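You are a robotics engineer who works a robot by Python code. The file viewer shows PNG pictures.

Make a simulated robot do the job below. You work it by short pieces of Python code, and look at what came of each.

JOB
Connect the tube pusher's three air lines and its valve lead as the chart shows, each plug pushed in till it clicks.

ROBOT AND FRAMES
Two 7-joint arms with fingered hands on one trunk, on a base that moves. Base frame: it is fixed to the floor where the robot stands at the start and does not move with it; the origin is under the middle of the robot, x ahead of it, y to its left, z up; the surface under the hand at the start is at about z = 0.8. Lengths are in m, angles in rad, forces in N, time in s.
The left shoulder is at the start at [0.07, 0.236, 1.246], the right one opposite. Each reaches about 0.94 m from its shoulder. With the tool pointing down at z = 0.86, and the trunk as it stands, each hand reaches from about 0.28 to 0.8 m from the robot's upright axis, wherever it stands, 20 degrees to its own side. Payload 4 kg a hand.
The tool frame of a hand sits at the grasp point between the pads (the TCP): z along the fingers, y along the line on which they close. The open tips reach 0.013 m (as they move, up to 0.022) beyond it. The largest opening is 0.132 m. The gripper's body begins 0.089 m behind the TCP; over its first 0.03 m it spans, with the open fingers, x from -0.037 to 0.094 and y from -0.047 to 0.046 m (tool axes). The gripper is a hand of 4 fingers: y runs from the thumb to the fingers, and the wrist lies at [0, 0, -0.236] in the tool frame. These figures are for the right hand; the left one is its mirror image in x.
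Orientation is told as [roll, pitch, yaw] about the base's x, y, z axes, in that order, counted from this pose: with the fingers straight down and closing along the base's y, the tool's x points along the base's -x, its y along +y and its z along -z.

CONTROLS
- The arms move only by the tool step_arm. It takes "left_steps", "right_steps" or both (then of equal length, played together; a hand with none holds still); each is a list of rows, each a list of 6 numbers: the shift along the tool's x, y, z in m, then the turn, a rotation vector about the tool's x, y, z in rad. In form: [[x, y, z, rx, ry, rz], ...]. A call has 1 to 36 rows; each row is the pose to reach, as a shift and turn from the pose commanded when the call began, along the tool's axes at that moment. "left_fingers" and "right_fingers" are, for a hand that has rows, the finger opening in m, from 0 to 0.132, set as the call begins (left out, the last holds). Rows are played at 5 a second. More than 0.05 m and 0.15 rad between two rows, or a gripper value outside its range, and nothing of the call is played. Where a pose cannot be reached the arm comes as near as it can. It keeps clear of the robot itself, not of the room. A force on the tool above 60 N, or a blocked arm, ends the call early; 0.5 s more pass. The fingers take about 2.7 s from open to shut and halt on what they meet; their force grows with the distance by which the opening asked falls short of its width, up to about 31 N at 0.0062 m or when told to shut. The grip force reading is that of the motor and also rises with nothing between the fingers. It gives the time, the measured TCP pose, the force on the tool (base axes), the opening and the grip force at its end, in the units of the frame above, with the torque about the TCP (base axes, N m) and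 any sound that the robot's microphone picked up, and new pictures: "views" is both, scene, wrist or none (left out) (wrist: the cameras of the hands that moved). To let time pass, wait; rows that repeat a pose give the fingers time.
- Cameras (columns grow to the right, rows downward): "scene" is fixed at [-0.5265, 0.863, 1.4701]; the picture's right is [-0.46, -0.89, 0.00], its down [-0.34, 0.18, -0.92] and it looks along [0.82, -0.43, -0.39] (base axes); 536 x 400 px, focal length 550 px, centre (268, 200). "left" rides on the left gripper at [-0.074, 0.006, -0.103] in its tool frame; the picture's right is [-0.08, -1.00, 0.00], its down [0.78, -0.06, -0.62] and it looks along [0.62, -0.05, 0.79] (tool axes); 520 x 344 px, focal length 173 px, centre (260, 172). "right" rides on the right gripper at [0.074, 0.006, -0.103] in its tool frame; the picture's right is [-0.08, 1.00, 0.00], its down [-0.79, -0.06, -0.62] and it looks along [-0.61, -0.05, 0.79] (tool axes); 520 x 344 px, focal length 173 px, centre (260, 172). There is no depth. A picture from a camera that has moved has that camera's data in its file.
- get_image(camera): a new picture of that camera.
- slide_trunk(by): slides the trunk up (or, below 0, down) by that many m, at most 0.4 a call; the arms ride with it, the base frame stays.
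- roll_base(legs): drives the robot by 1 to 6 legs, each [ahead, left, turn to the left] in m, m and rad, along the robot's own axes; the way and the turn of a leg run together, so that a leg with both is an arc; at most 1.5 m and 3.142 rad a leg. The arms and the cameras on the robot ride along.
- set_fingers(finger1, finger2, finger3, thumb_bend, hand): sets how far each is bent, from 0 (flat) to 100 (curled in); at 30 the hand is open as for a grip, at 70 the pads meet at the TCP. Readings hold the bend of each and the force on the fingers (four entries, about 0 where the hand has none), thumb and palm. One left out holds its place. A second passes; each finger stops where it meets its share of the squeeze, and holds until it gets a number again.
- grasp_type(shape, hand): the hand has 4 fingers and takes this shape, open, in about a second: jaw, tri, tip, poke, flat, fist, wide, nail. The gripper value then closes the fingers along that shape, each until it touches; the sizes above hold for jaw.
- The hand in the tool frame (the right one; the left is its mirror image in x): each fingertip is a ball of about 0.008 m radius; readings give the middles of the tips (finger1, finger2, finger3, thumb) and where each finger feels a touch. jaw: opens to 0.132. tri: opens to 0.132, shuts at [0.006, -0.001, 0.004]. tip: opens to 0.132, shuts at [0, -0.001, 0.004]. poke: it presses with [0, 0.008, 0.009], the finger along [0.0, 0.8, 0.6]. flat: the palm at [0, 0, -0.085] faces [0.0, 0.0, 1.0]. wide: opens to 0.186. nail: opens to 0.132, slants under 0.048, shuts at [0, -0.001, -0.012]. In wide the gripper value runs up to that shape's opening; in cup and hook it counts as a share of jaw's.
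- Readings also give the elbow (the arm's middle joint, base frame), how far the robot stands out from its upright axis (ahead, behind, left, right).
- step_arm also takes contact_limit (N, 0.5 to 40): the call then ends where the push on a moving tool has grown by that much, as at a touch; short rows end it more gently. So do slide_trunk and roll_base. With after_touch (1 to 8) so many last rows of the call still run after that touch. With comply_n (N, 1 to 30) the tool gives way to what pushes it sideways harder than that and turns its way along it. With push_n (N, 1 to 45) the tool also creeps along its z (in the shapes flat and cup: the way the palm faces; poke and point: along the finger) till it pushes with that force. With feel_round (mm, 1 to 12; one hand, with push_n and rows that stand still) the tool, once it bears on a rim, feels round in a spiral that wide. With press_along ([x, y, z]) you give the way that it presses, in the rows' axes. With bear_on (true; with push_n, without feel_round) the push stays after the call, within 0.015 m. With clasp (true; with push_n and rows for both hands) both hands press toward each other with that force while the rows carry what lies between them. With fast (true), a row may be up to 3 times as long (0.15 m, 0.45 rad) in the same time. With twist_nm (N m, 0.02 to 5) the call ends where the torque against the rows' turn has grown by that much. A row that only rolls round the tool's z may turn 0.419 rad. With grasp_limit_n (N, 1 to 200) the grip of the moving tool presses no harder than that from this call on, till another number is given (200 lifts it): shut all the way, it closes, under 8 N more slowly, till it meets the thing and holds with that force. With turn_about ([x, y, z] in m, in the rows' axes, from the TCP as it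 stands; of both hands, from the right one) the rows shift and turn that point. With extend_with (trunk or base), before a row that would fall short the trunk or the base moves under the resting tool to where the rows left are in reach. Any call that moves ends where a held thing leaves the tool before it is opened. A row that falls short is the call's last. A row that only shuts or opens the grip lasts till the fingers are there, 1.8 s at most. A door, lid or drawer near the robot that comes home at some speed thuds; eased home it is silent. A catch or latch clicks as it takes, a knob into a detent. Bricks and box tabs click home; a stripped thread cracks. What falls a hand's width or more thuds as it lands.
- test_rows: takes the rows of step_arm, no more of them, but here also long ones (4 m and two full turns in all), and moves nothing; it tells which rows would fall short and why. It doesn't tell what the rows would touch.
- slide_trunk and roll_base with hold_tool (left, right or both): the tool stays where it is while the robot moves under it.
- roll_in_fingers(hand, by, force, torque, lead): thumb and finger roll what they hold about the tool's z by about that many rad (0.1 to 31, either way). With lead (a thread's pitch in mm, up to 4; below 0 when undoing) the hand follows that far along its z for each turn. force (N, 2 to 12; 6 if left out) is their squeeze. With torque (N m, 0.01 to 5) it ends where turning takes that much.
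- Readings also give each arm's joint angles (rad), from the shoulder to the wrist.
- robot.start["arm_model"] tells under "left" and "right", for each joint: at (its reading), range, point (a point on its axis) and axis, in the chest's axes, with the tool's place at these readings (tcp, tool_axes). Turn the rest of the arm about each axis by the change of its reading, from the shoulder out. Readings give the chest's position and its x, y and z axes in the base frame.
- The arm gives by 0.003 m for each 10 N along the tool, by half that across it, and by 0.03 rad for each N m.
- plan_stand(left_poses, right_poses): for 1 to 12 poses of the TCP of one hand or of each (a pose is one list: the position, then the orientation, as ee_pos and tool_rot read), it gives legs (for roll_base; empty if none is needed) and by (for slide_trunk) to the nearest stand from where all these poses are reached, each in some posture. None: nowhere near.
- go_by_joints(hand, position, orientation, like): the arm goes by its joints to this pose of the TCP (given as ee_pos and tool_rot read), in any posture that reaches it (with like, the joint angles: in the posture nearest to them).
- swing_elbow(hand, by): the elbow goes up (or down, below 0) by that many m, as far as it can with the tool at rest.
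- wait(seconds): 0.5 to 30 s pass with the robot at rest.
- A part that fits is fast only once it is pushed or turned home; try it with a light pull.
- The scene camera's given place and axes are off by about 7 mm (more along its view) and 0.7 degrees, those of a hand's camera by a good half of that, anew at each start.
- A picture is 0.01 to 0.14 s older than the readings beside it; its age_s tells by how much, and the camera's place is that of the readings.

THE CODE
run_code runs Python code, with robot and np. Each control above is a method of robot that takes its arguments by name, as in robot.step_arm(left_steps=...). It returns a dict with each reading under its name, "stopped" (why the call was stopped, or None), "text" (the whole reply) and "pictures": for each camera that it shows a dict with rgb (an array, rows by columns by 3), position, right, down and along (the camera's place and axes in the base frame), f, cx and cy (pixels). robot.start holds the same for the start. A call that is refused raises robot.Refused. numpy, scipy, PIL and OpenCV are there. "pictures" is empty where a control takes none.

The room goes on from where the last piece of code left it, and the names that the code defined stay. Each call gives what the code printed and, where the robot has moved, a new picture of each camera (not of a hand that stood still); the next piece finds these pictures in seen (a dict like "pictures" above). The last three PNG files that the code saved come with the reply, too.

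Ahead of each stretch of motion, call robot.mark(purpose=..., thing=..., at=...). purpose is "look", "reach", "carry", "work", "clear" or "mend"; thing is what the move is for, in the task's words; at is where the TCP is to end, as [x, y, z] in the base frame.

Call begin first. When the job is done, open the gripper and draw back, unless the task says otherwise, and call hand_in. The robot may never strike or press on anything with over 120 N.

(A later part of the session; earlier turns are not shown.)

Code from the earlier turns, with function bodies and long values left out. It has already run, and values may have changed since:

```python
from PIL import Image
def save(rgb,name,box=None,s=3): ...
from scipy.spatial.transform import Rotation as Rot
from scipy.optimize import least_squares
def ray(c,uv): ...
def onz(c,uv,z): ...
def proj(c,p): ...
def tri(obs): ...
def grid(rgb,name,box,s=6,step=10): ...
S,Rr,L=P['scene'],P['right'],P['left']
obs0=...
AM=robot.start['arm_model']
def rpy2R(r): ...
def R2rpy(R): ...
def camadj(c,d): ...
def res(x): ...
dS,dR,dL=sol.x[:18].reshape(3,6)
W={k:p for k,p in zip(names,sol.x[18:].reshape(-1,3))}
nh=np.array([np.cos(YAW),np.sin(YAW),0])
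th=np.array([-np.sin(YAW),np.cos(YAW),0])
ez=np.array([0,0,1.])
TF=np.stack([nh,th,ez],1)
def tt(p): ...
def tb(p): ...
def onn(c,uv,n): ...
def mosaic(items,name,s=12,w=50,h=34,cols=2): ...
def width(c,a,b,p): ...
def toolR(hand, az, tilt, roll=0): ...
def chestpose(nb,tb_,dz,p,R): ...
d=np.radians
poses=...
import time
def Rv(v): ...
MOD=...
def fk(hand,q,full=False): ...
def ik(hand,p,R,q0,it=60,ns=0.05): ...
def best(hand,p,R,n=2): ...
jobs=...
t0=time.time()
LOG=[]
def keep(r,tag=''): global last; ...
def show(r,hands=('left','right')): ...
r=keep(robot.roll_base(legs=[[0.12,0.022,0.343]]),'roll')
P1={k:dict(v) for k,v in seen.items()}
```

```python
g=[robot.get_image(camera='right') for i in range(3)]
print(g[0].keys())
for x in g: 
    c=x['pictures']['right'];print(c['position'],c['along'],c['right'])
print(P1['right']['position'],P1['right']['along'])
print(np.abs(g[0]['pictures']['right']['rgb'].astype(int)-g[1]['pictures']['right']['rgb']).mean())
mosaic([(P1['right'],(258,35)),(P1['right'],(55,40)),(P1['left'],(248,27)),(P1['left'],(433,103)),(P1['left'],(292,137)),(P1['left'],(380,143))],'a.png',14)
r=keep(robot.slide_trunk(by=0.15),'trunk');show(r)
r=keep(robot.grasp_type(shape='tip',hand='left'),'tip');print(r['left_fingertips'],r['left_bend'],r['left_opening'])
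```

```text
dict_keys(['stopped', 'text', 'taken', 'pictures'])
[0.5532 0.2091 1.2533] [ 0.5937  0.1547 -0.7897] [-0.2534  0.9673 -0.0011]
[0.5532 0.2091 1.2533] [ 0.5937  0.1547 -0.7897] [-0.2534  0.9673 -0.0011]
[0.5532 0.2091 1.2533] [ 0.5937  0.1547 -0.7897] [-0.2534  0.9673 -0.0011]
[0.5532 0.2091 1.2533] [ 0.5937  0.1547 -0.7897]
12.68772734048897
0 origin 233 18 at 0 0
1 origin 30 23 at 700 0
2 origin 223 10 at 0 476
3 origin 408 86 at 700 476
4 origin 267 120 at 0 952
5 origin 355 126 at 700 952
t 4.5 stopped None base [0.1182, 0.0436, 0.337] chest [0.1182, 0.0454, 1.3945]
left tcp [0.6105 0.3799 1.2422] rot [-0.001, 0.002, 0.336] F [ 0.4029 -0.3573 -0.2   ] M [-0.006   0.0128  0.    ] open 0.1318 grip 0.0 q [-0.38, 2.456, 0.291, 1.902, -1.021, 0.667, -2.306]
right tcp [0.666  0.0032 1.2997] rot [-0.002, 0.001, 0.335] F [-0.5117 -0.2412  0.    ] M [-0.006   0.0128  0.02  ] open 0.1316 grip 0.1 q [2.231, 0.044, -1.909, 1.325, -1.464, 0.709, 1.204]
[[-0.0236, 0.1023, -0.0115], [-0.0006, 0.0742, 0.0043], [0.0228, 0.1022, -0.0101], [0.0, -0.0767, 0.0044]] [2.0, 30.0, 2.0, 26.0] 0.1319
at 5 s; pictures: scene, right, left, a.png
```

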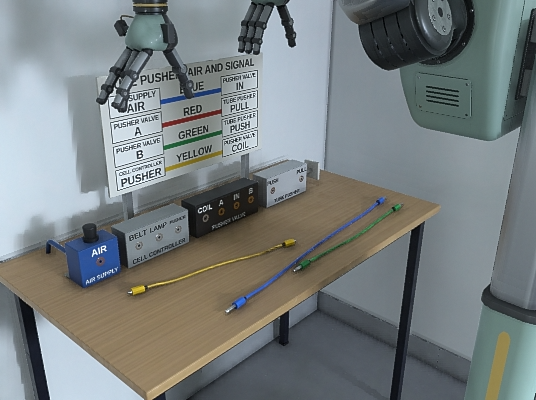

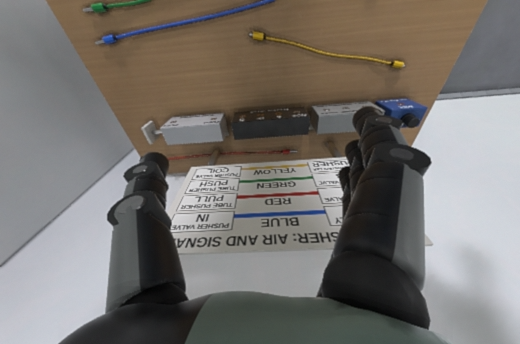

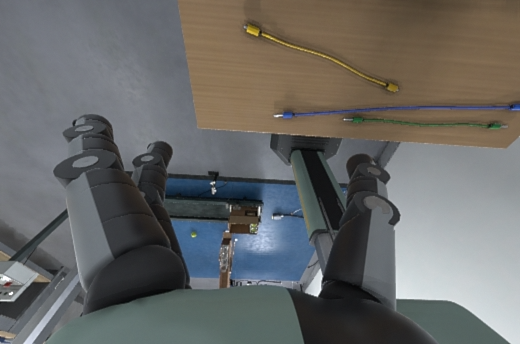

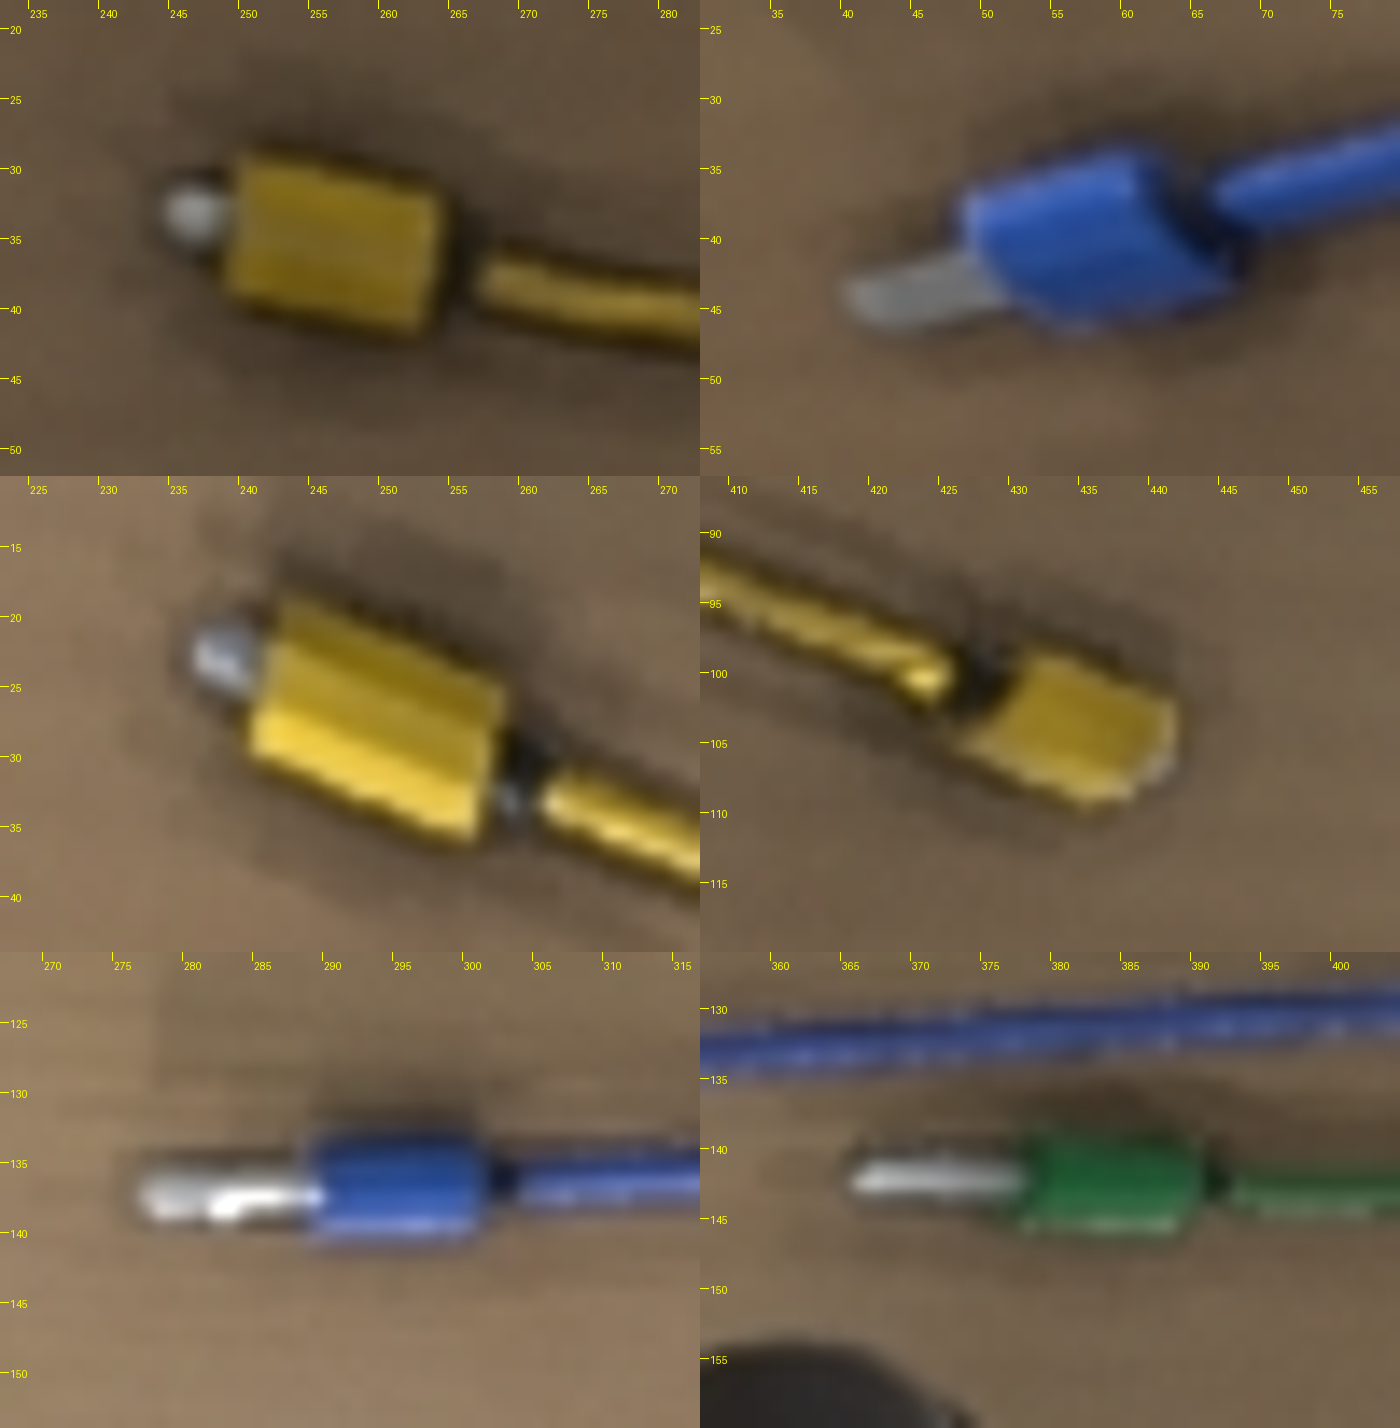

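```python
P2={k:dict(v) for k,v in seen.items()}
PIC={'S':('scene',S),'R0':('right',Rr),'L0':('left',L),'R1':('right',P1['right']),'L1':('left',P1['left'])}
OBS=[]
for k,o in obs0.items():
    for c,uv in o: OBS.append(('S' if c is S else 'R0' if c is Rr else 'L0',k,uv,0.5))
for k,uv in dict(AIR=(100.6,261.1),COIL=(205.7,218.1),A=(221.6,211.7),IN=(236.6,205.4)).items():OBS.append(('S',k,uv,.4))
for k,uv in dict(PULL=(150.5,144),PUSH=(200.8,140.2),B=(237.2,137.5),IN=(260,136),A=(283,134.3),COIL=(306.3,132.8),PUSHER=(344.3,130),AIR=(440.7,123.4),yellowL=(440.3,72.9),yellowR=(256.6,35.5),blueR=(57.3,40.3)).items():OBS.append(('R1',k,uv,.4))
for k,uv in dict(yellowL=(249.9,27.5),yellowR=(434.3,104),blueL=(295.3,136.5),greenL=(384.2,142.4)).items():OBS.append(('L1',k,uv,.4))
SOCK=['AIR','BELT','LAMP','PUSHER','COIL','A','IN','B','PUSH','PULL']
LYING=['blueR','greenR','yellowR','greenL','yellowL','blueL']
CAL={'scene':dS,'right':dR,'left':dL};PN={};EXTRA=[];ZP=0.81
def BA(verbose=True):
    global CAL,PN,W,ZP,FACE
    pn=list(PIC);nm=sorted({o[1] for o in OBS});ci={'scene':0,'right':1,'left':2}
    x0=np.r_[CAL['scene'],CAL['right'],CAL['left'],np.concatenate([PN.get(k,np.zeros(6)) for k in pn]),[0.794,0,0.851,ZP],np.concatenate([W[k] for k in nm])]
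    o1=18+6*len(pn)
    def f(x,det=False):
        cs={k:camadj(PIC[k][1],x[6*ci[PIC[k][0]]:6*ci[PIC[k][0]]+6]+x[18+6*i:24+6*i]) for i,k in enumerate(pn)}
        nf,sl,zs,zp=x[o1:o1+4];X=dict(zip(nm,x[o1+4:].reshape(-1,3)))
        r=[(proj(cs[p],X[k])-uv)/s for p,k,uv,s in OBS]
        if det:return r
        r+=[x[:6]/[.007,.007,.012,.012,.012,.012],x[6:12]/([.004]*3+[.007]*3),x[12:18]/([.004]*3+[.007]*3),x[18:o1]/np.tile([.0004]*3+[.0013]*3,len(pn))]
        for k in nm:
            q=tt(X[k])
            if k in SOCK:r.append([(q[0]-nf-sl*q[1])/.0005,(q[2]-zs)/.0003])
            if k in LYING:r.append([(q[2]-zp)/.0007])
            if k=='cornerFR':r.append([(q[2]+.0085-zp)/.002])
        for e in EXTRA:r.append(np.atleast_1d(e(X,nf,sl,zs,zp,x[:18].reshape(3,6))))
        return np.concatenate(r)
    s=least_squares(f,x0,x_scale=0.003,method='lm');x=s.x
    CAL={k:x[6*i:6*i+6] for k,i in ci.items()};PN={k:x[18+6*i:24+6*i] for i,k in enumerate(pn)}
    W.update(dict(zip(nm,x[o1+4:].reshape(-1,3))));FACE=x[o1:o1+3];ZP=x[o1+3]
    sd=np.sqrt(np.diag(np.linalg.inv(s.jac.T@s.jac)))
    if verbose:
        print('cost',s.cost,'n',len(OBS));[print(k,CAL[k],sd[6*i:6*i+6]) for k,i in ci.items()];print('face',FACE,'zp',ZP,sd[o1:o1+4])
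        for k in nm:print(k,tt(W[k]),end='; ')
        print();print([(o[0],o[1],np.round(e*o[3],1).tolist()) for o,e in zip(OBS,f(x,True)) if np.linalg.norm(e)>1.8])
BA()
def cc(kind,c): return camadj(c,CAL[kind])
def pose(hand,r=None):
    r=r or last;return np.array(r[hand+'_ee_pos']),rpy2R(r[hand+'_tool_rot'])
def path(hand,wps,dp=0.04,dr=0.125,nmin=2,ease=True,start=None):
    # wps: list of (p base, R); Bezier-rounded polyline, eased in and out
    p0,Ra=start or pose(hand);Ps=[p0]+[np.array(w[0]) for w in wps];Rs=[Ra]+[w[1] for w in wps]
    from scipy.spatial.transform import Slerp
    sl=Slerp(np.arange(len(Rs)),Rot.from_matrix(np.array(Rs)));K=len(Ps)-1
    u=np.linspace(0,K,120*K+1);pp=np.array([np.interp(u,np.arange(K+1),np.array(Ps)[:,i]) for i in range(3)]).T
    uu=u.copy();qq=sl(u).as_quat()
    for i in range(1,len(qq)):
        if qq[i]@qq[i-1]<0:qq[i]*=-1
    for j in range(1,K):
        a,b=120*j-45,120*j+45;s=np.linspace(0,1,91)[:,None]
        pp[a:b+1]=(1-s)**2*pp[a]+2*s*(1-s)*pp[120*j]+s*s*pp[b];qq[a:b+1]=(1-s)**2*qq[a]+2*s*(1-s)*qq[120*j]+s*s*qq[b]
    RR=Rot.from_quat(qq)
    c=np.maximum(np.linalg.norm(np.diff(pp,axis=0),axis=1)/dp,(RR[1:]*RR[:-1].inv()).magnitude()/dr);c=np.r_[0,np.cumsum(c+1e-9)]
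    N=max(nmin,int(np.ceil(c[-1]+(2 if ease else 0))))
    w=np.ones(N)
    if ease and N>=4:w[0]=w[-1]=.35;w[1]=w[-2]=.75
    s=np.cumsum(w)/w.sum()*c[-1];idx=np.interp(s,c,np.arange(len(c)))
    P_=np.array([np.interp(idx,np.arange(len(c)),pp[:,i]) for i in range(3)]).T;R_=Slerp(np.arange(len(c)),RR)(np.clip(idx,0,len(c)-1)).as_matrix()
    return [list(map(float,np.r_[Ra.T@(p-p0),Rot.from_matrix(Ra.T@R).as_rotvec()])) for p,R in zip(P_,R_)]
def go(hand,wps,fingers=None,tag='',dp=0.04,dr=0.125,nmin=2,ease=True,hold=0,**kw):
    rows=path(hand,wps,dp,dr,nmin,ease);rows+=[rows[-1]]*hold
    a={hand+'_steps':rows}
    if fingers is not None:a[hand+'_fingers']=fingers
    r=keep(robot.step_arm(**a,**kw),tag);print(len(rows),'rows');show(r,(hand,))
    for l in r['text'].split('\n'):
        if not l.startswith(('left_','right_','time','trunk','robot x','stands','chest')):print('  >',l)
    return r
def test(hand,wps,**kw):
    rows=path(hand,wps,**kw);print(len(rows),robot.test_rows(**{hand+'_steps':rows})['text'])
def fdir(az): return np.cos(az)*nh+np.sin(az)*th
TILT=d(30)
az=d(75.7);Rg=toolR('left',az,TILT)
pre=W['yellowL']-fdir(az)*0.015+ez*0.05
wps=[(pre+ez*0.1-fdir(az)*.02,toolR('left',d(85),d(25))),(pre,Rg)]
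test('left',wps)
```

```text
cost 14.563106060217242 n 47
scene [-0.0028  0.0006  0.0029 -0.0059  0.021  -0.003 ] [0.0046 0.0049 0.0059 0.0036 0.0039 0.0035]
right [ 0.0034  0.0031  0.0014 -0.0046 -0.0027 -0.0034] [0.0027 0.003  0.0029 0.0048 0.0028 0.0032]
left [-0.0007  0.0008  0.0013 -0.0012 -0.0057 -0.0003] [0.0026 0.0031 0.0029 0.0058 0.0034 0.0038]
face [0.7932 0.0063 0.8524] zp 0.8103432975494232 [0.0039 0.0041 0.0037 0.0037]
A [0.7934 0.0515 0.8524]; AIR [0.7959 0.4269 0.8526]; B [ 0.7927 -0.0646  0.8524]; BELT [0.7952 0.3211 0.8523]; COIL [0.7939 0.1093 0.8524]; IN [ 0.7931 -0.0065  0.8524]; LAMP [0.7949 0.2621 0.8524]; PULL [ 0.7914 -0.2951  0.8524]; PUSH [ 0.7922 -0.1597  0.8524]; PUSHER [0.7945 0.2024 0.8524]; blueL [0.4949 0.2881 0.8102]; blueR [ 0.5648 -0.404   0.8104]; cornerFR [ 0.423  -0.5165  0.8013]; greenL [0.4941 0.0633 0.8101]; greenR [ 0.5024 -0.3912  0.8104]; yellowL [0.6933 0.4049 0.8106]; yellowR [0.5926 0.0039 0.8105]; 
[]
18 left hand would fall short: row 8, 9, 10, 11, 12, 13, 14, 15, 16, 17, 18 (row 8: joint 2, 7 at its end (1 is at the shoulder); short by 0.005 m and 0.035 rad; another posture of the arm reaches the last pose; with extend_with the robot looks for a place from which the rows are in reach)
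left fingertips at the last pose, as now bent (base frame): [[0.62, 0.583, 0.86], [0.589, 0.609, 0.858], [0.616, 0.623, 0.883], [0.44, 0.594, 0.859]]
at 5 s; pictures: scene
```

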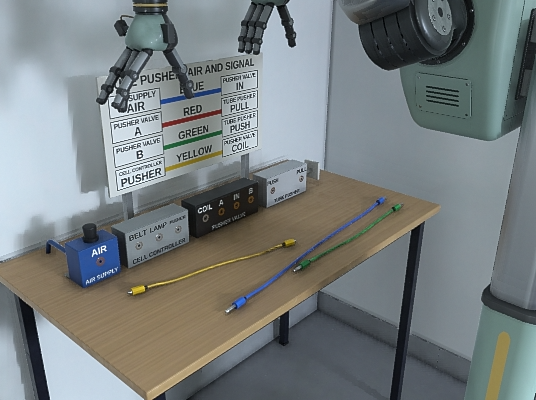

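```python
az=d(-104.2);Rg=toolR('left',az,TILT,d(-7))
pre=W['yellowR']-fdir(az)*0.012+ez*0.055
wps=[(pre+ez*0.11-fdir(az)*.04,toolR('left',d(-112),d(26),d(-5))),(pre,Rg)]
rows=path('left',wps);tr=robot.test_rows(left_steps=rows);print(len(rows),tr['text'])
if 'fall short' not in tr['text']:
    robot.mark(purpose='reach',thing='yellow valve lead, right plug',at=list(W['yellowR']))
    r=go('left',wps,fingers=0.036,tag='pre yR');print(r['left_fingertips'],r['left_bend'])
```

```text
16 left hand would fall short: row 9, 10, 11, 12, 13, 14, 15, 16 (row 9: joint 1, 2 at its end (1 is at the shoulder); short by 0.014 m and 0.035 rad; another posture of the arm reaches the last pose; with extend_with the robot looks for a place from which the rows are in reach)
left fingertips at the last pose, as now bent (base frame): [[0.451, 0.23, 0.877], [0.481, 0.205, 0.871], [0.457, 0.191, 0.899], [0.629, 0.22, 0.854]]
at 5 s; pictures: scene
```

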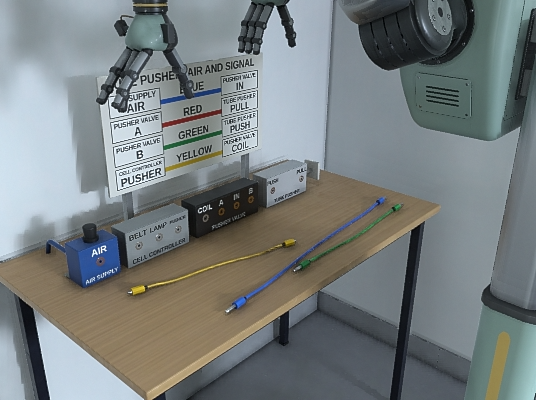

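```python
def chest(r=None):
    r=r or last;return np.array(r['chest position']),Rot.from_matrix(np.array(r['chest axes']).T).as_matrix()
def ikb(hand,p,R,q0,**k):
    c,C=chest();return ik(hand,C.T@(p-c),C.T@R,np.array(q0),**k)
def fkb(hand,q):
    c,C=chest();p,R,pts,axs=fk(hand,q,True);return C@p+c,C@R,pts@C.T+c
print(fkb('left',last['left_joint angles'])[0],last['left_ee_pos'])
p1=pre+ez*0.09-fdir(az)*.03
q=np.array([1.2,0.5,-1.5,1.5,-.8,0,-.7])
for name,p,R in [('hi',p1,Rg),('grasp',W['yellowR'],Rg),('coil',W['COIL']-nh*.03,toolR('left',0,TILT)),('yL',W['yellowL'],toolR('left',d(70),TILT)),('pusher',W['PUSHER']-nh*.03,toolR('left',0,TILT))]:
    q,e,a=ikb('left',p,R,q,it=80);print(name,np.round(q,2),round(e,4),round(a,3),'elbow',tt(fkb('left',q)[2][3]))
    if name=='hi':qhi=q.copy()
q0=np.array(last['left_joint angles'])
for s in np.linspace(0,1,11):
    p,R,pts=fkb('left',q0+(qhi-q0)*s);print(round(s,1),tt(p),'wrist',tt(pts[5]),'elbow',tt(pts[3]))
print('right',[tt(x) for x in fkb('right',last['right_joint angles'])[2][3:]])
```

```text
[0.4435 0.5609 1.2455] [0.4462, 0.564, 1.2433]
hi [ 1.44  0.55 -1.89  1.58 -0.88  0.33 -0.72] 0.0 0.0 elbow [0.5027 0.39   1.3432]
grasp [ 1.12  0.33 -1.84  1.18 -0.81  0.26 -0.94] 0.0 0.0 elbow [0.4949 0.3184 1.2387]
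coil [ 0.86  0.46 -1.32  1.35 -0.71 -0.86  0.34] 0.0 0.0 elbow [0.4475 0.359  1.1891]
yL [ 0.43  0.56 -0.58  1.23 -0.73 -1.33  0.77] 0.0 0.0 elbow [0.3472 0.4034 1.1299]
pusher [ 0.75  0.64 -1.15  1.42 -0.67 -0.79  0.15] 0.0 0.0 elbow [0.4064 0.417  1.1855]
0.0 [0.607  0.3778 1.2455] wrist [0.6066 0.3778 1.4818] elbow [0.3253 0.4478 1.6387]
0.1 [0.5929 0.4501 1.2383] wrist [0.5709 0.4758 1.4722] elbow [0.2709 0.5007 1.6084]
0.2 [0.5745 0.4904 1.2026] wrist [0.5353 0.5451 1.4291] elbow [0.2303 0.542  1.5581]
0.3 [0.5641 0.4928 1.1479] wrist [0.514  0.5787 1.3623] elbow [0.2098 0.5697 1.4949]
0.4 [0.5668 0.4575 1.0885] wrist [0.5143 0.5744 1.287 ] elbow [0.2129 0.5826 1.4278]
0.5 [0.5794 0.3908 1.0374] wrist [0.5346 0.5354 1.2189] elbow [0.2389 0.5806 1.3663]
0.6 [0.5941 0.3043 1.002 ] wrist [0.5672 0.4691 1.1692] elbow [0.2838 0.5643 1.3188]
0.7 [0.6029 0.2127 0.9821] wrist [0.6015 0.3863 1.1423] elbow [0.3409 0.535  1.2914]
0.8 [0.603  0.1312 0.9715] wrist [0.629  0.2991 1.1358] elbow [0.4019 0.4946 1.2872]
0.9 [0.5993 0.0726 0.9635] wrist [0.6464 0.2185 1.1433] elbow [0.4583 0.4454 1.3055]
1.0 [0.6029 0.0446 0.9555] wrist [0.656  0.1531 1.1586] elbow [0.5027 0.39   1.3432]
right [array([ 0.4715, -0.2236,  1.6002]), array([0.6133, 0.02  , 1.5979]), array([0.6609, 0.0014, 1.5383]), array([0.6611, 0.0013, 1.4833])]
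at 5 s; pictures: none, as the robot has not moved
```

```python
robot.mark(purpose='reach',thing='yellow valve lead, right plug',at=[float(x) for x in W['yellowR']])
r=keep(robot.go_by_joints(hand='left',position=[float(x) for x in p1],orientation=[float(x) for x in R2rpy(Rg)],like=[float(x) for x in qhi]),'hi');show(r,('left',))
Lh=robot.get_image(camera='left')['pictures']['left']
if r['stopped'] is None:
    r=go('left',[(pre,Rg)],fingers=0.036,tag='pre yR',dp=0.018,hold=2);print(r['left_fingertips'],r['left_bend'])
save(Lh['rgb'],'a.png',None,2)
```

```text
t 11.0 stopped None base [0.1182, 0.0436, 0.337] chest [0.1181, 0.0444, 1.3927]
left tcp [0.6044 0.0455 0.9559] rot [0.142, 0.526, 1.743] F [-0.3426  0.2294 -0.7   ] M [-0.0403  0.0357 -0.01  ] open 0.1319 grip 0.1 q [1.417, 0.567, -1.85, 1.593, -0.911, 0.314, -0.728]
10 rows
t 13.5 stopped None base [0.1182, 0.0436, 0.337] chest [0.1185, 0.0447, 1.3961]
left tcp [0.5932 0.0147 0.8655] rot [0.137, 0.513, 1.731] F [0.7749 0.6779 0.3   ] M [ 0.0128  0.006  -0.02  ] open 0.038 grip 0.0 q [1.26, 0.421, -1.915, 1.391, -0.794, 0.26, -0.808]
  extra left_mean force [0.15, -0.02, 0.08]
  extra right_mean force [-0.15, 0.09, 0.23]
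  extra left joints allow a turn about the tool's z of [2.618, -4.189]
  > left joints allow a turn about the tool's z of: [2.618, -4.189]
[[-0.0229, 0.1028, -0.0131], [-0.0003, 0.0236, 0.0047], [0.023, 0.1031, -0.0132], [0.0001, -0.0299, 0.0029]] [1.0, 61.0, 1.0, 58.0]
at 13 s; pictures: scene, left, a.png
```

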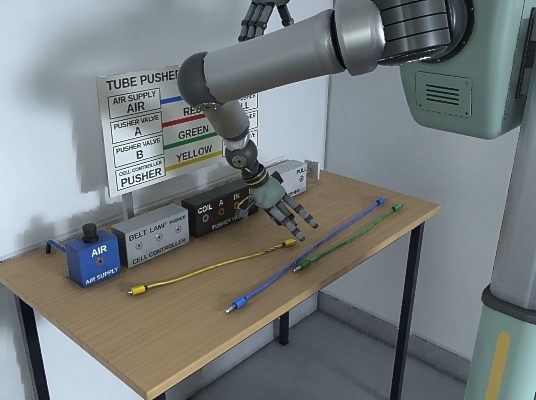

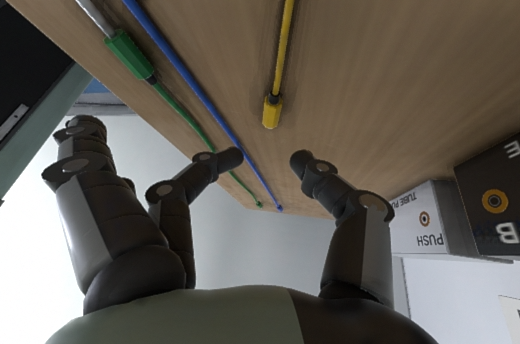

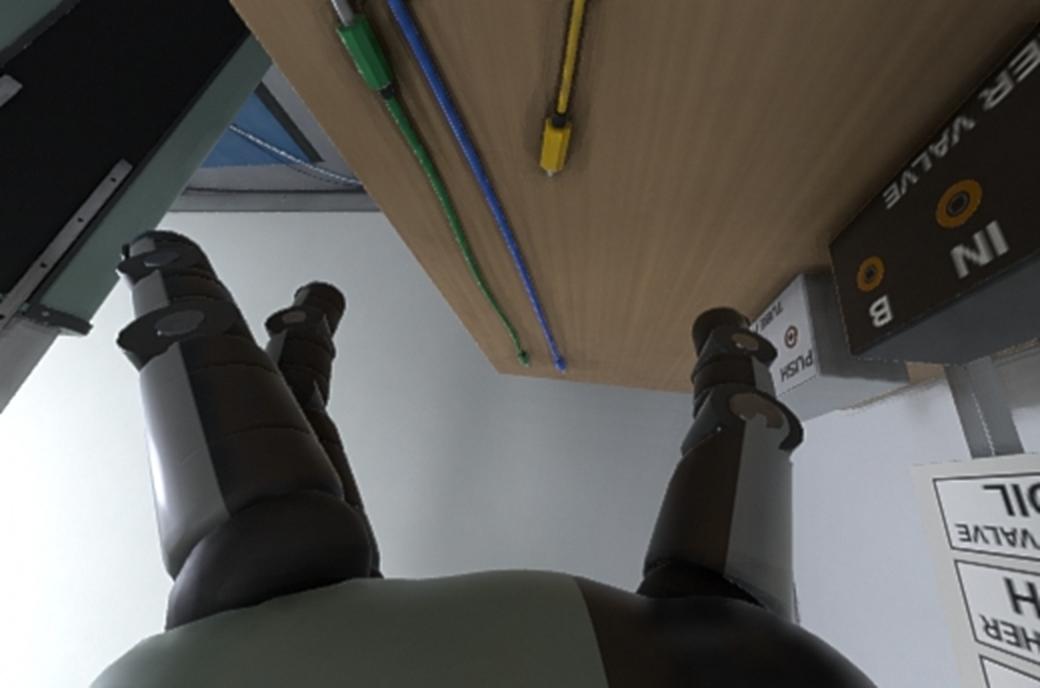

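```python
Lp=dict(seen['left']);PIC['L2']=('left',Lh);PIC['L3']=('left',Lp)
def mosaic(items,name,s=10,w=60,h=48,cols=2,draw=None,gain=1.0):
    from PIL import ImageDraw
    rows=(len(items)+cols-1)//cols
    out=Image.new('RGB',(cols*w*s,rows*h*s))
    for i,it in enumerate(items):
        c,(u,v)=it[:2]
        x0=int(round(u-w/2));y0=int(round(v-h/2))
        rgb=(255*np.clip(c['rgb']/255.,0,1)**(1/gain)).astype(np.uint8)
        im=Image.fromarray(rgb).crop((x0,y0,x0+w,y0+h)).resize((w*s,h*s),Image.BICUBIC);dd=ImageDraw.Draw(im)
        st=5 if s>=8 else 10
        for x in range((x0//st+1)*st,x0+w,st):
            X=(x-x0)*s;dd.line([(X,0),(X,8)],fill=(255,255,0));dd.text((X+2,8),str(x),fill=(255,255,0))
        for y in range((y0//st+1)*st,y0+h,st):
            Y=(y-y0)*s;dd.line([(0,Y),(8,Y)],fill=(255,255,0));dd.text((10,Y-4),str(y),fill=(255,255,0))
        if len(it)>2:
            for poly,col in it[2]:
                q=[((a-x0)*s,(b-y0)*s) for a,b in poly]
                if len(q)==1:
                    (X,Y),=q;dd.line([(X-6,Y),(X+6,Y)],fill=col);dd.line([(X,Y-6),(X,Y+6)],fill=col)
                else: dd.line(q,fill=col)
        out.paste(im,((i%cols)*w*s,(i//cols)*h*s));print('tile',i,'origin',x0,y0,'at',(i%cols)*w*s,(i//cols)*h*s,'scale',s)
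    out.save(name)
def projs(c,X):
    q=np.atleast_2d(X)-c['position'];a=q@c['along']
    return np.stack([c['cx']+c['f']*(q@c['right'])/a,c['cy']+c['f']*(q@c['down'])/a],1)
def circ(p,ax,r,n=24,ph=0):
    ax=ax/np.linalg.norm(ax);a=np.cross(ez,ax);a/=np.linalg.norm(a);b=np.cross(ax,a);t=np.linspace(0,2*np.pi,n+1)+ph
    return p+r*(np.outer(np.cos(t),a)+np.outer(np.sin(t),b))
RB=0.0086;LB=0.030;PIN={'y':0.011,'a':0.029};RP=0.004
def plugdraw(c,p,f,kind,col=(255,0,255)):
    o=[(projs(c,circ(p+f*LB/2,f,RB,8,np.pi/8)),col),(projs(c,circ(p-f*LB/2,f,RB,8,np.pi/8)),col),(projs(c,circ(p+f*(LB/2+PIN[kind]-RP),f,RP)),(0,255,255)),(projs(c,p+f*(LB/2+PIN[kind])),(0,255,255))]
    return o
def sockdraw(c,p,col=(0,255,0)): return [(projs(c,circ(p,nh,0.011)),col),(projs(c,p),col)]
c3=cc('left',Lp);c2=cc('left',Lh)
mosaic([(Lp,proj(c3,W['yellowR']),plugdraw(c3,W['yellowR'],fdir(az),'y')),(Lh,proj(c2,W['yellowR']),plugdraw(c2,W['yellowR'],fdir(az),'y')),
(Lp,proj(c3,W['greenL']),plugdraw(c3,W['greenL'],fdir(d(91)),'a')),(Lh,proj(c2,W['greenL']),plugdraw(c2,W['greenL'],fdir(d(91)),'a'))],'a.png',10,70,70,gain=1.3)
mosaic([(c,proj(k,W[n]),sockdraw(k,W[n])) for c,k,n in [(Lp,c3,'B'),(Lp,c3,'PUSH'),(Lh,c2,'IN'),(Lh,c2,'B'),(Lh,c2,'PUSH')]]+[(Lh,proj(c2,W['cornerFR']))],'b.png',12,40,40,3,gain=1.3)
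```

```text
tile 0 origin 235 81 at 0 0 scale 10
tile 1 origin 243 39 at 700 0 scale 10
tile 2 origin 92 25 at 0 700 scale 10
tile 3 origin 148 -7 at 700 700 scale 10
tile 0 origin 474 184 at 0 0 scale 12
tile 1 origin 403 201 at 480 0 scale 12
tile 2 origin 459 84 at 960 0 scale 12
tile 3 origin 415 118 at 0 480 scale 12
tile 4 origin 375 149 at 480 480 scale 12
tile 5 origin 229 166 at 960 480 scale 12
at 13 s; pictures: a.png, b.png
```

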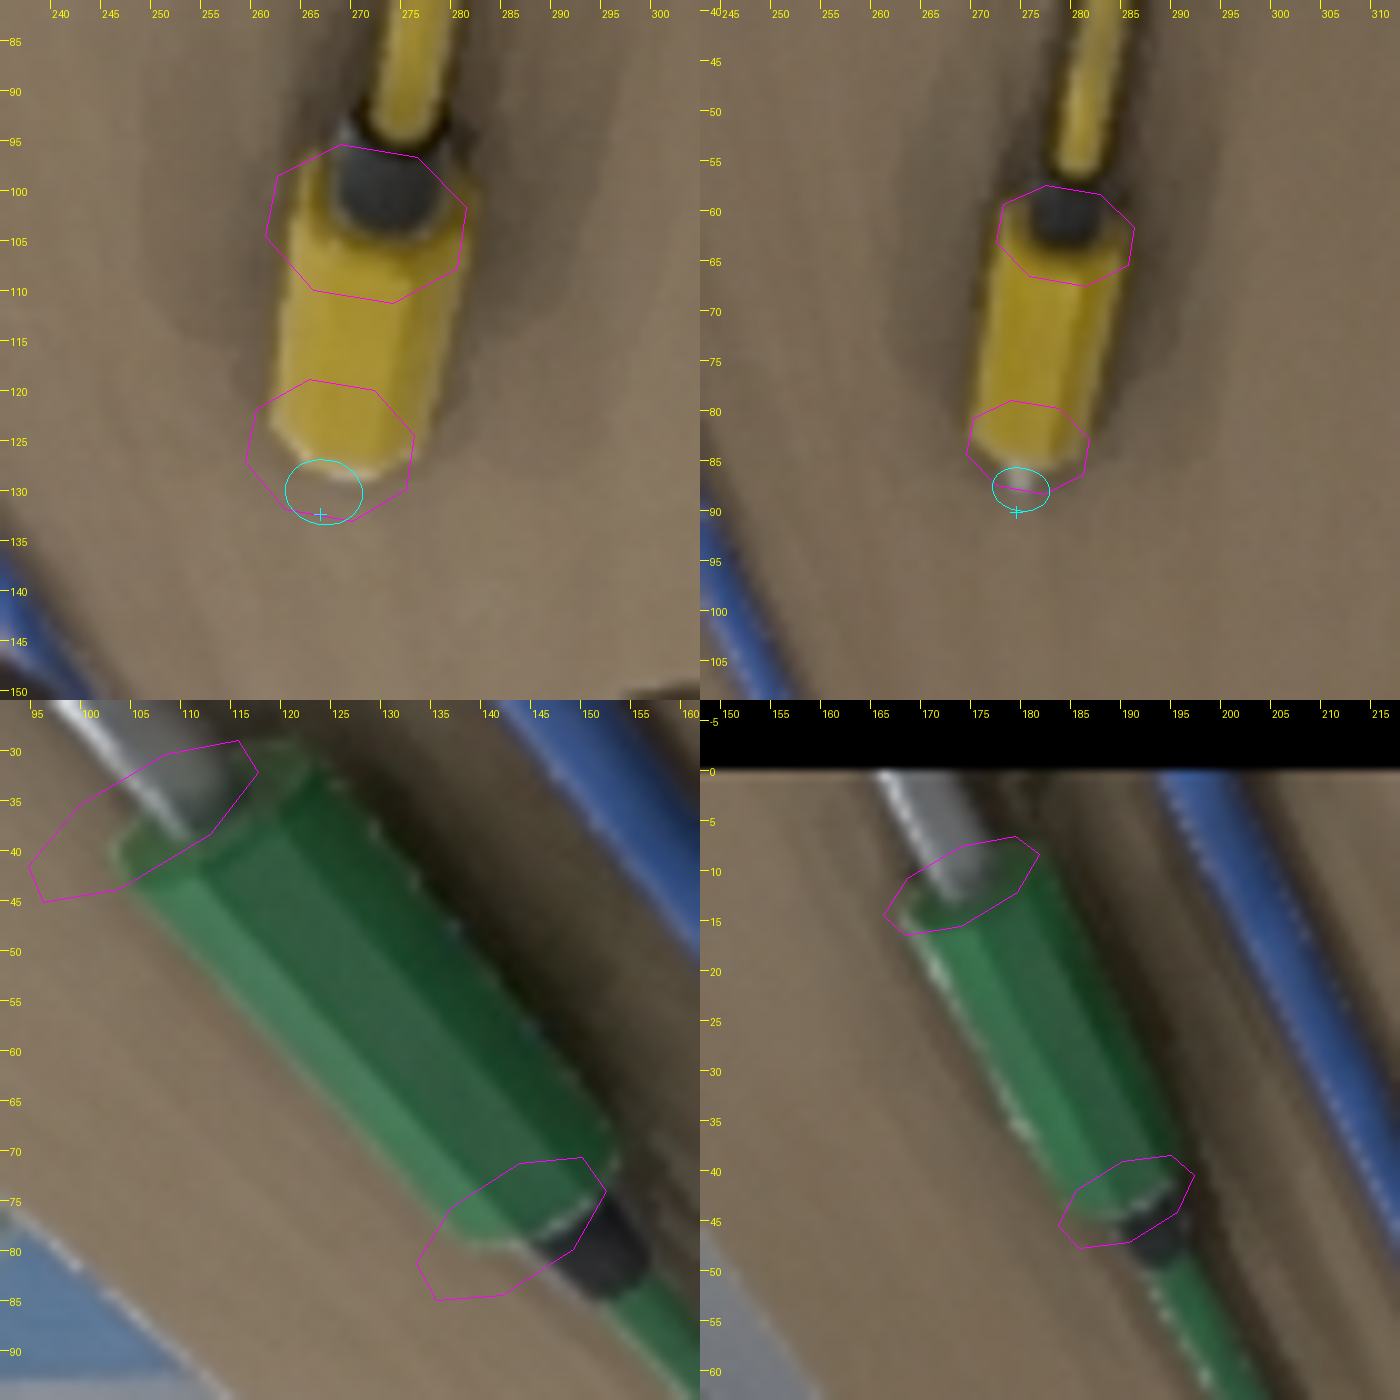

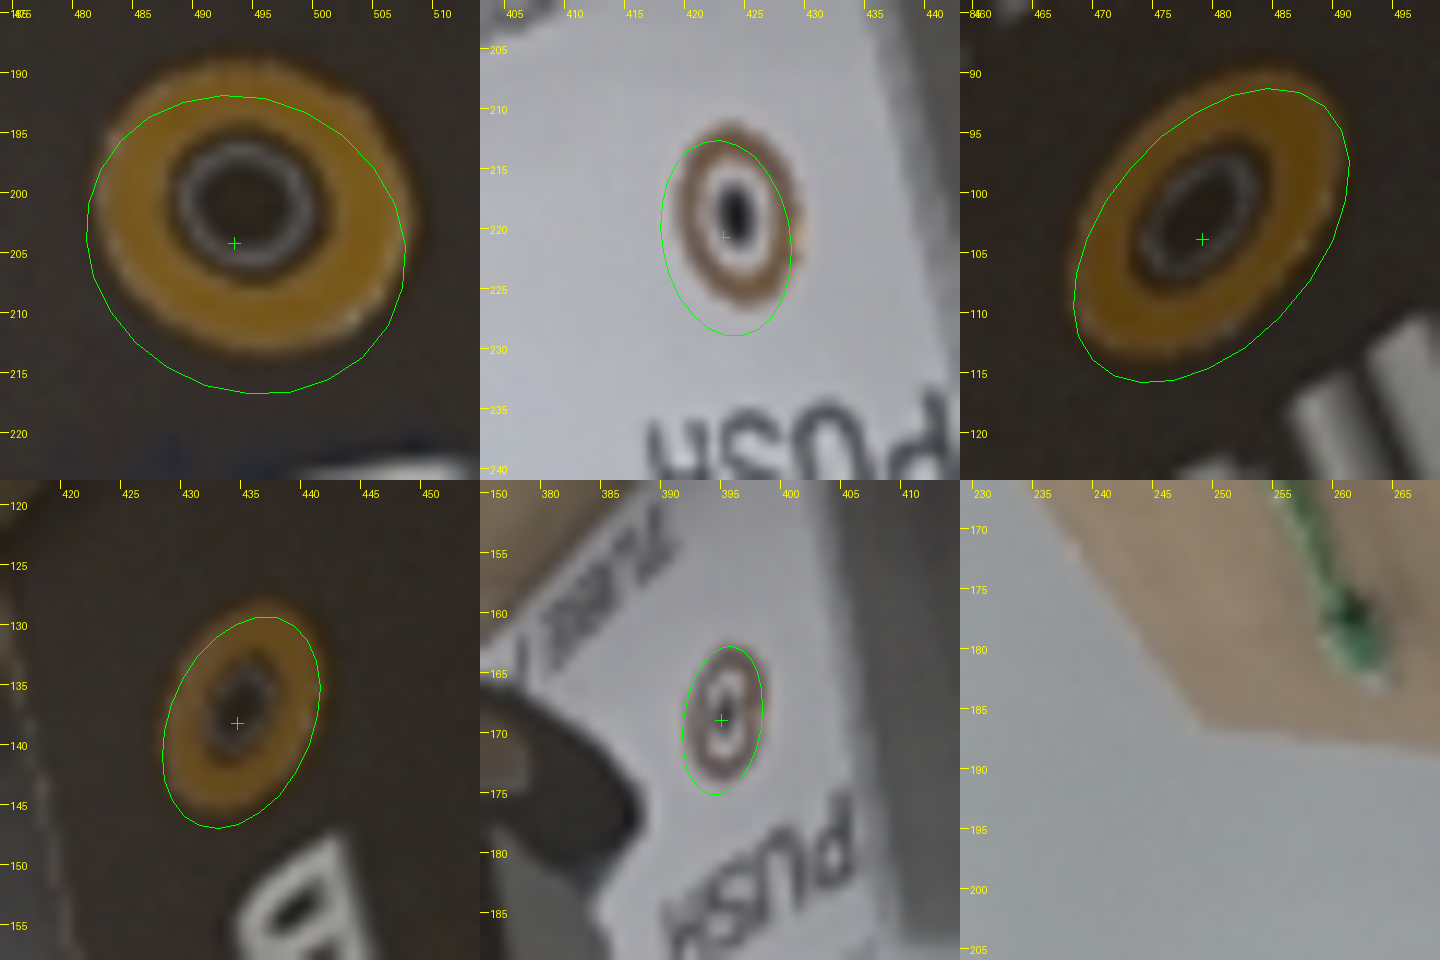

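```python
from scipy.spatial import ConvexHull
from scipy.ndimage import map_coordinates, gaussian_filter
def cscore(rgb,col):
    R,G,B=[rgb[...,i].astype(float) for i in range(3)];s=(R+G+B)/3+25
    return {'yellow':((R+G)/2-B)/s,'blue':(B-R)/s,'green':(G-R)/s,'red':(R-G)/s}[col]
def prism(p,f,rb=None,ph=np.pi/8):
    rb=rb or RB;return np.vstack([circ(p+f*LB/2,f,rb,8,ph)[:8],circ(p-f*LB/2,f,rb,8,ph)[:8]])
def hulldist(uv,pts):
    h=ConvexHull(uv);return (pts@h.equations[:,:2].T+h.equations[:,2]).max(1)
def edgepts(c,col,p,f,rng_=5,skip_rear=True,minout=0):
    sc=cscore(c['rgb'],col);lum=c['rgb'].mean(2);uv=projs(c,prism(p,f));h=ConvexHull(uv);V=h.vertices;out=[]
    for a,b in zip(V,np.roll(V,-1)):
        if skip_rear and (a>=8 and b>=8):continue
        e=uv[b]-uv[a];Ln=np.linalg.norm(e);n=np.array([e[1],-e[0]])/Ln
        for s in np.arange(.5,Ln,1.):
            q=uv[a]+e*s/Ln;t=np.arange(-rng_,rng_+.01,.25);xy=q+np.outer(t,n)
            if xy.min()<1 or xy[:,0].max()>sc.shape[1]-1 or xy[:,1].max()>sc.shape[0]-1:continue
            v=map_coordinates(sc,[xy[:,1]-.5,xy[:,0]-.5],order=1);lo=v[-3:].mean();hi=v[:len(v)//2].max()
            if hi-lo<0.15:continue
            if map_coordinates(lum,[xy[-3:,1]-.5,xy[-3:,0]-.5],order=1).mean()<minout:continue
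            k=np.where(v>(lo+hi)/2)[0][-1]
            if k>=len(t)-1:continue
            tt_=t[k]+.25*(v[k]-(lo+hi)/2)/(v[k]-v[k+1]);out.append(q+tt_*n)
    return np.array(out)
def fitlying(c,col,p,az,z=None,it=4,freer=False):
    x=np.r_[p[:2],az,RB];z=p[2] if z is None else z
    for i in range(it):
        pts=edgepts(c,col,np.r_[x[:2],z],fdir(x[2]),rng_=6 if i<2 else 3)
        fn=lambda y:np.r_[hulldist(projs(c,prism(np.r_[y[:2],z],fdir(y[2]),y[3])),pts),(y[3]-RB)/(0.002 if freer else 0.0001),(y[2]-az)/.3]
        s=least_squares(fn,x,loss='soft_l1',f_scale=.5,x_scale=[.001,.001,.05,.001]);x=s.x
    print('fit',tt(np.r_[x[:2],z]),'az',round(np.degrees(x[2]),1),'r',round(x[3],4),'rms',round(np.sqrt(np.mean(s.fun**2)),2),len(pts))
    return np.r_[x[:2],z],x[2],pts
items=[]
for tag,c,n,col,a in [('L3',c3,'yellowR','yellow',az),('L2',c2,'yellowR','yellow',az),('L3',c3,'greenL','green',d(91)),('L2',c2,'greenL','green',d(91))]:
    p,a2,pts=fitlying(c,col,W[n]-ez*0.002,a,freer=True);OBS.append((tag,n,tuple(proj(c,p)),0.6))
    items.append((c,proj(c,p),plugdraw(c,p,fdir(a2),col[0] if col=='yellow' else 'a')+[([q,q+.1],(255,0,0)) for q in pts]))
mosaic(items,'a.png',10,70,70,gain=1.3)
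for tag,k,uv in [('L3','B',(494,201)),('L3','PUSH',(424.3,219)),('L2','IN',(478.8,101.7)),('L2','B',(435,137)),('L2','PUSH',(395.3,168.4)),('L2','cornerFR',(249.2,186.7))]:OBS.append((tag,k,uv,.35))
BA()
```

```text
fit [0.5951 0.0092 0.8085] az -103.9 r 0.0081 rms 0.25 69
fit [0.5928 0.0074 0.8085] az -104.7 r 0.0086 rms 0.39 57
fit [0.498  0.0622 0.8081] az 91.0 r 0.0078 rms 0.21 127
fit [0.4943 0.0608 0.8081] az 89.9 r 0.0077 rms 0.51 88
tile 0 origin 237 75 at 0 0 scale 10
tile 1 origin 243 35 at 700 0 scale 10
tile 2 origin 98 24 at 0 700 scale 10
tile 3 origin 150 -5 at 700 700 scale 10
cost 36.50483077635786 n 57
scene [-0.0013  0.0034 -0.0053 -0.0058  0.0203 -0.0025] [0.0044 0.0044 0.0044 0.0031 0.0033 0.003 ]
right [ 0.0009  0.002   0.0025 -0.0071 -0.0027 -0.0034] [0.0016 0.0023 0.0024 0.0043 0.0024 0.0025]
left [ 0.      0.0022  0.0023  0.0061 -0.0081 -0.0017] [0.0014 0.0022 0.0018 0.0027 0.0027 0.0027]
face [0.7953 0.0063 0.8481] zp 0.8051223647261367 [0.0011 0.0032 0.0028 0.0028]
A [0.7956 0.0497 0.8481]; AIR [0.798  0.4282 0.8483]; B [ 0.7949 -0.0675  0.8482]; BELT [0.7973 0.3211 0.848 ]; COIL [0.796  0.108  0.8481]; IN [ 0.7952 -0.0087  0.8481]; LAMP [0.797  0.2618 0.8481]; PULL [ 0.7935 -0.2995  0.8481]; PUSH [ 0.7942 -0.1632  0.8481]; PUSHER [0.7966 0.2017 0.8481]; blueL [0.4945 0.2882 0.8051]; blueR [ 0.5653 -0.4094  0.8052]; cornerFR [ 0.4223 -0.5228  0.7966]; greenL [0.4937 0.0603 0.8052]; greenR [ 0.5024 -0.3967  0.8052]; yellowL [0.6948 0.4063 0.8057]; yellowR [0.5933 0.0024 0.8043]; 
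[('S', 'yellowL', [-0.9, -0.0]), ('L1', 'yellowR', [-0.7, -0.4]), ('L1', 'greenL', [0.6, 0.5]), ('L3', 'yellowR', [-0.2, 1.3]), ('L2', 'yellowR', [0.7, 1.4])]
at 13 s; pictures: a.png
```

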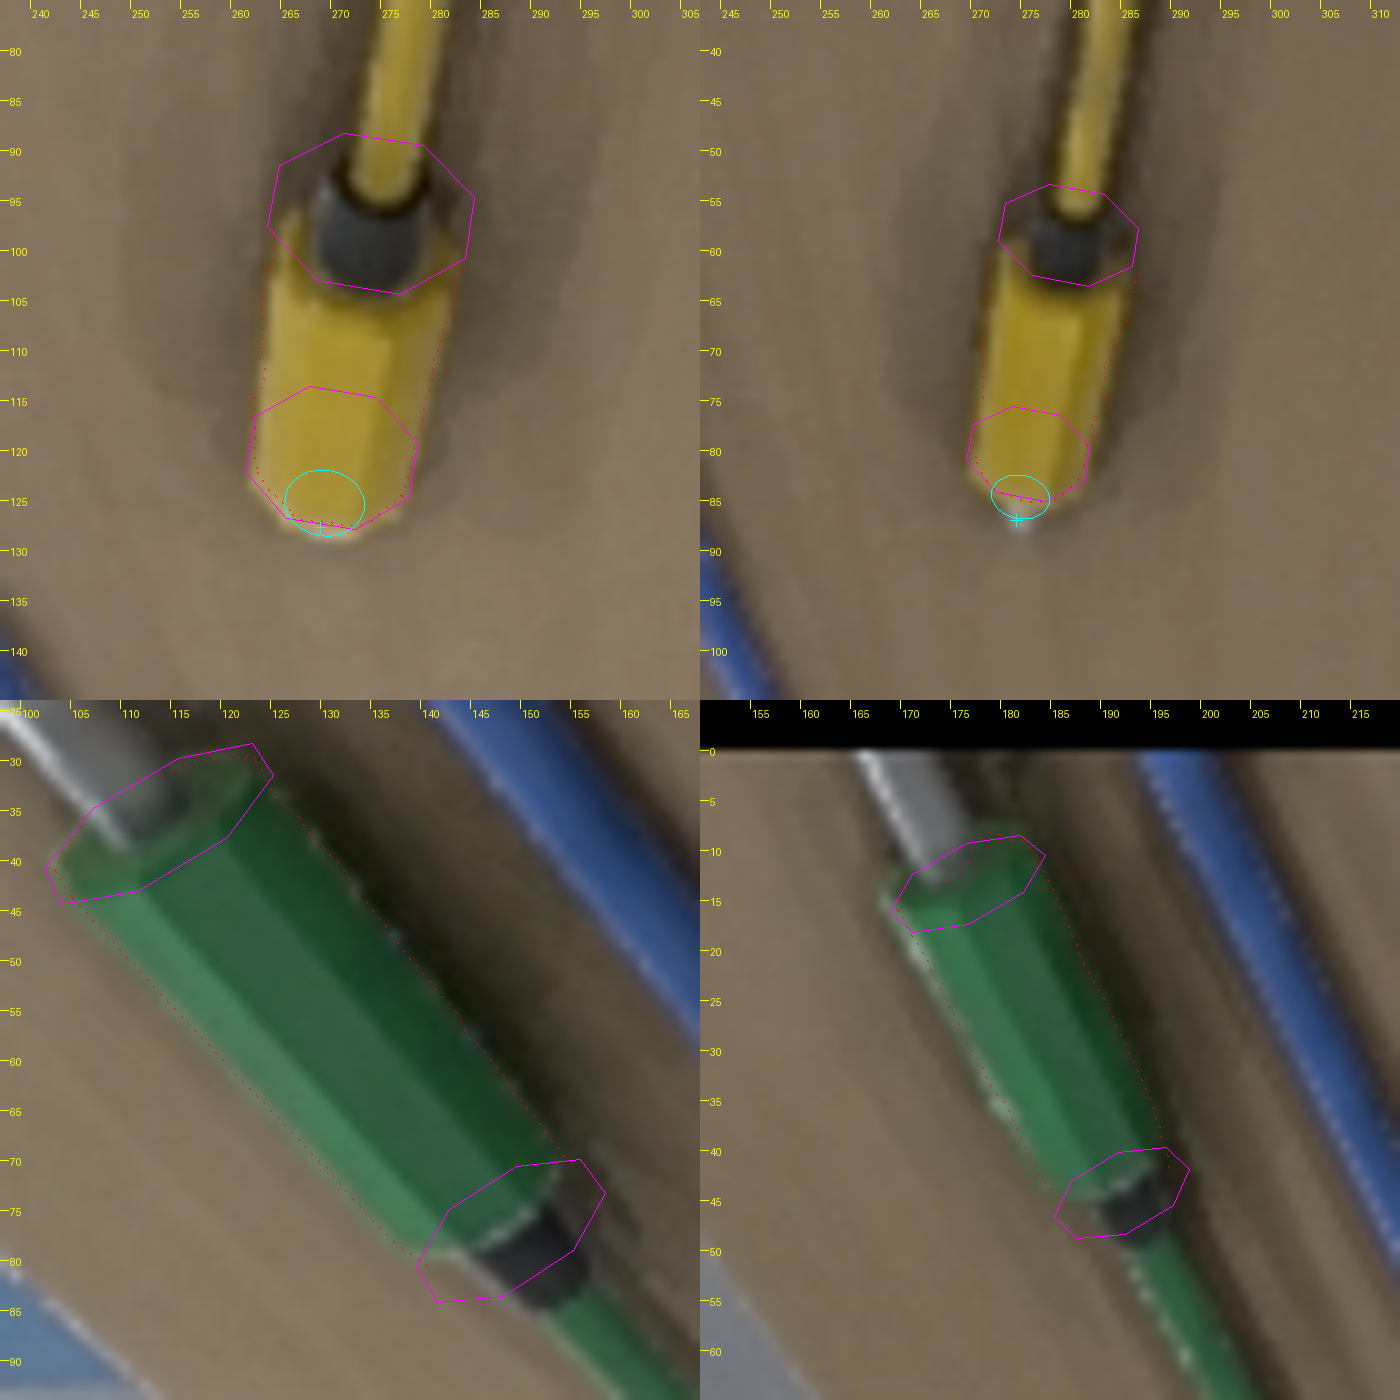

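```python
LB=0.0285;RB=0.008;RP=0.003
def fixobs(tag,k,du):
    for i,o in enumerate(OBS):
        if o[0]==tag and o[1]==k:OBS[i]=(tag,k,tuple(np.array(o[2])+du),o[3])
fixobs('L3','yellowR',(-.2,2.0));fixobs('L2','yellowR',(0,1.6));fixobs('L3','greenL',(-1,-1.7));fixobs('L2','greenL',(-1,-1.5))
BA()
PINCH=np.array([0,-0.001,0.0042])
TIPS=np.array([[-.023,.103,-.0132],[.023,.103,-.0132]])
def graspose(hand,pc,az,tilt,roll,skew,back):
    s=1 if hand=='right' else -1
    R=toolR(hand,az+s*skew,tilt,s*roll);return pc-fdir(az)*back-R@PINCH,R
def segd(p,a,b):
    t=np.clip((p-a)@(b-a)/((b-a)@(b-a)),0,1);return np.linalg.norm(p-a-t*(b-a))
for tilt,roll,skew,back in [(30,7,0,.006),(30,5,3,.004),(28,5,3,.005),(27,4,4,.004),(25,4,4,.005),(25,4,6,.003)]:
    p,R=graspose('left',W['yellowR']+ez*.002,az,d(tilt),d(roll),d(skew),back)
    T=p+TIPS@R.T;g=fdir(d(91))*LB/2
    print(tilt,roll,skew,back,'green gap',[round(segd(t,W['greenL']-g,W['greenL']+g)-.016,4) for t in T],'face gap',round(LB/2-((T-W['yellowR'])@fdir(az)).max()-.008,4),tt(T[0]))
```

```text
cost 23.099950343833857 n 57
scene [-0.0023  0.0032 -0.004  -0.0058  0.021  -0.0028] [0.0044 0.0044 0.0043 0.0031 0.0033 0.003 ]
right [ 0.001   0.0026  0.0024 -0.0056 -0.0028 -0.0035] [0.0016 0.0023 0.0024 0.0043 0.0024 0.0025]
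left [-0.0006  0.0023  0.0024  0.0061 -0.0067 -0.0006] [0.0014 0.0021 0.0018 0.0027 0.0026 0.0027]
face [0.795  0.0063 0.8485] zp 0.8058568498642825 [0.0011 0.0032 0.0028 0.0028]
A [0.7953 0.0497 0.8485]; AIR [0.7977 0.4279 0.8487]; B [ 0.7946 -0.0674  0.8486]; BELT [0.797  0.3211 0.8484]; COIL [0.7957 0.108  0.8485]; IN [ 0.7949 -0.0086  0.8485]; LAMP [0.7967 0.2618 0.8485]; PULL [ 0.7932 -0.2993  0.8485]; PUSH [ 0.794  -0.163   0.8485]; PUSHER [0.7964 0.2017 0.8485]; blueL [0.4947 0.2882 0.8058]; blueR [ 0.5651 -0.4091  0.8059]; cornerFR [ 0.4224 -0.5227  0.7969]; greenL [0.4937 0.0613 0.8056]; greenR [ 0.5023 -0.3962  0.8059]; yellowL [0.6945 0.406  0.8063]; yellowR [0.593  0.0021 0.8057]; 
[('S', 'yellowL', [-0.9, -0.1])]
30 7 0 0.006 green gap [np.float64(0.004), np.float64(0.0324)] face gap 0.001 [0.5019 0.0609 0.8239]
30 5 3 0.004 green gap [np.float64(0.0018), np.float64(0.0275)] face gap 0.0043 [0.5038 0.0639 0.8203]
28 5 3 0.005 green gap [np.float64(0.0028), np.float64(0.0271)] face gap 0.0044 [0.5041 0.0647 0.8213]
27 4 4 0.004 green gap [np.float64(0.0021), np.float64(0.0251)] face gap 0.0048 [0.5047 0.0653 0.82  ]
25 4 4 0.005 green gap [np.float64(0.003), np.float64(0.0247)] face gap 0.0049 [0.5049 0.066  0.821 ]
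25 4 6 0.003 green gap [np.float64(0.0041), np.float64(0.0239)] face gap 0.0065 [0.5065 0.0672 0.821 ]
at 13 s; pictures: none, as the robot has not moved
```

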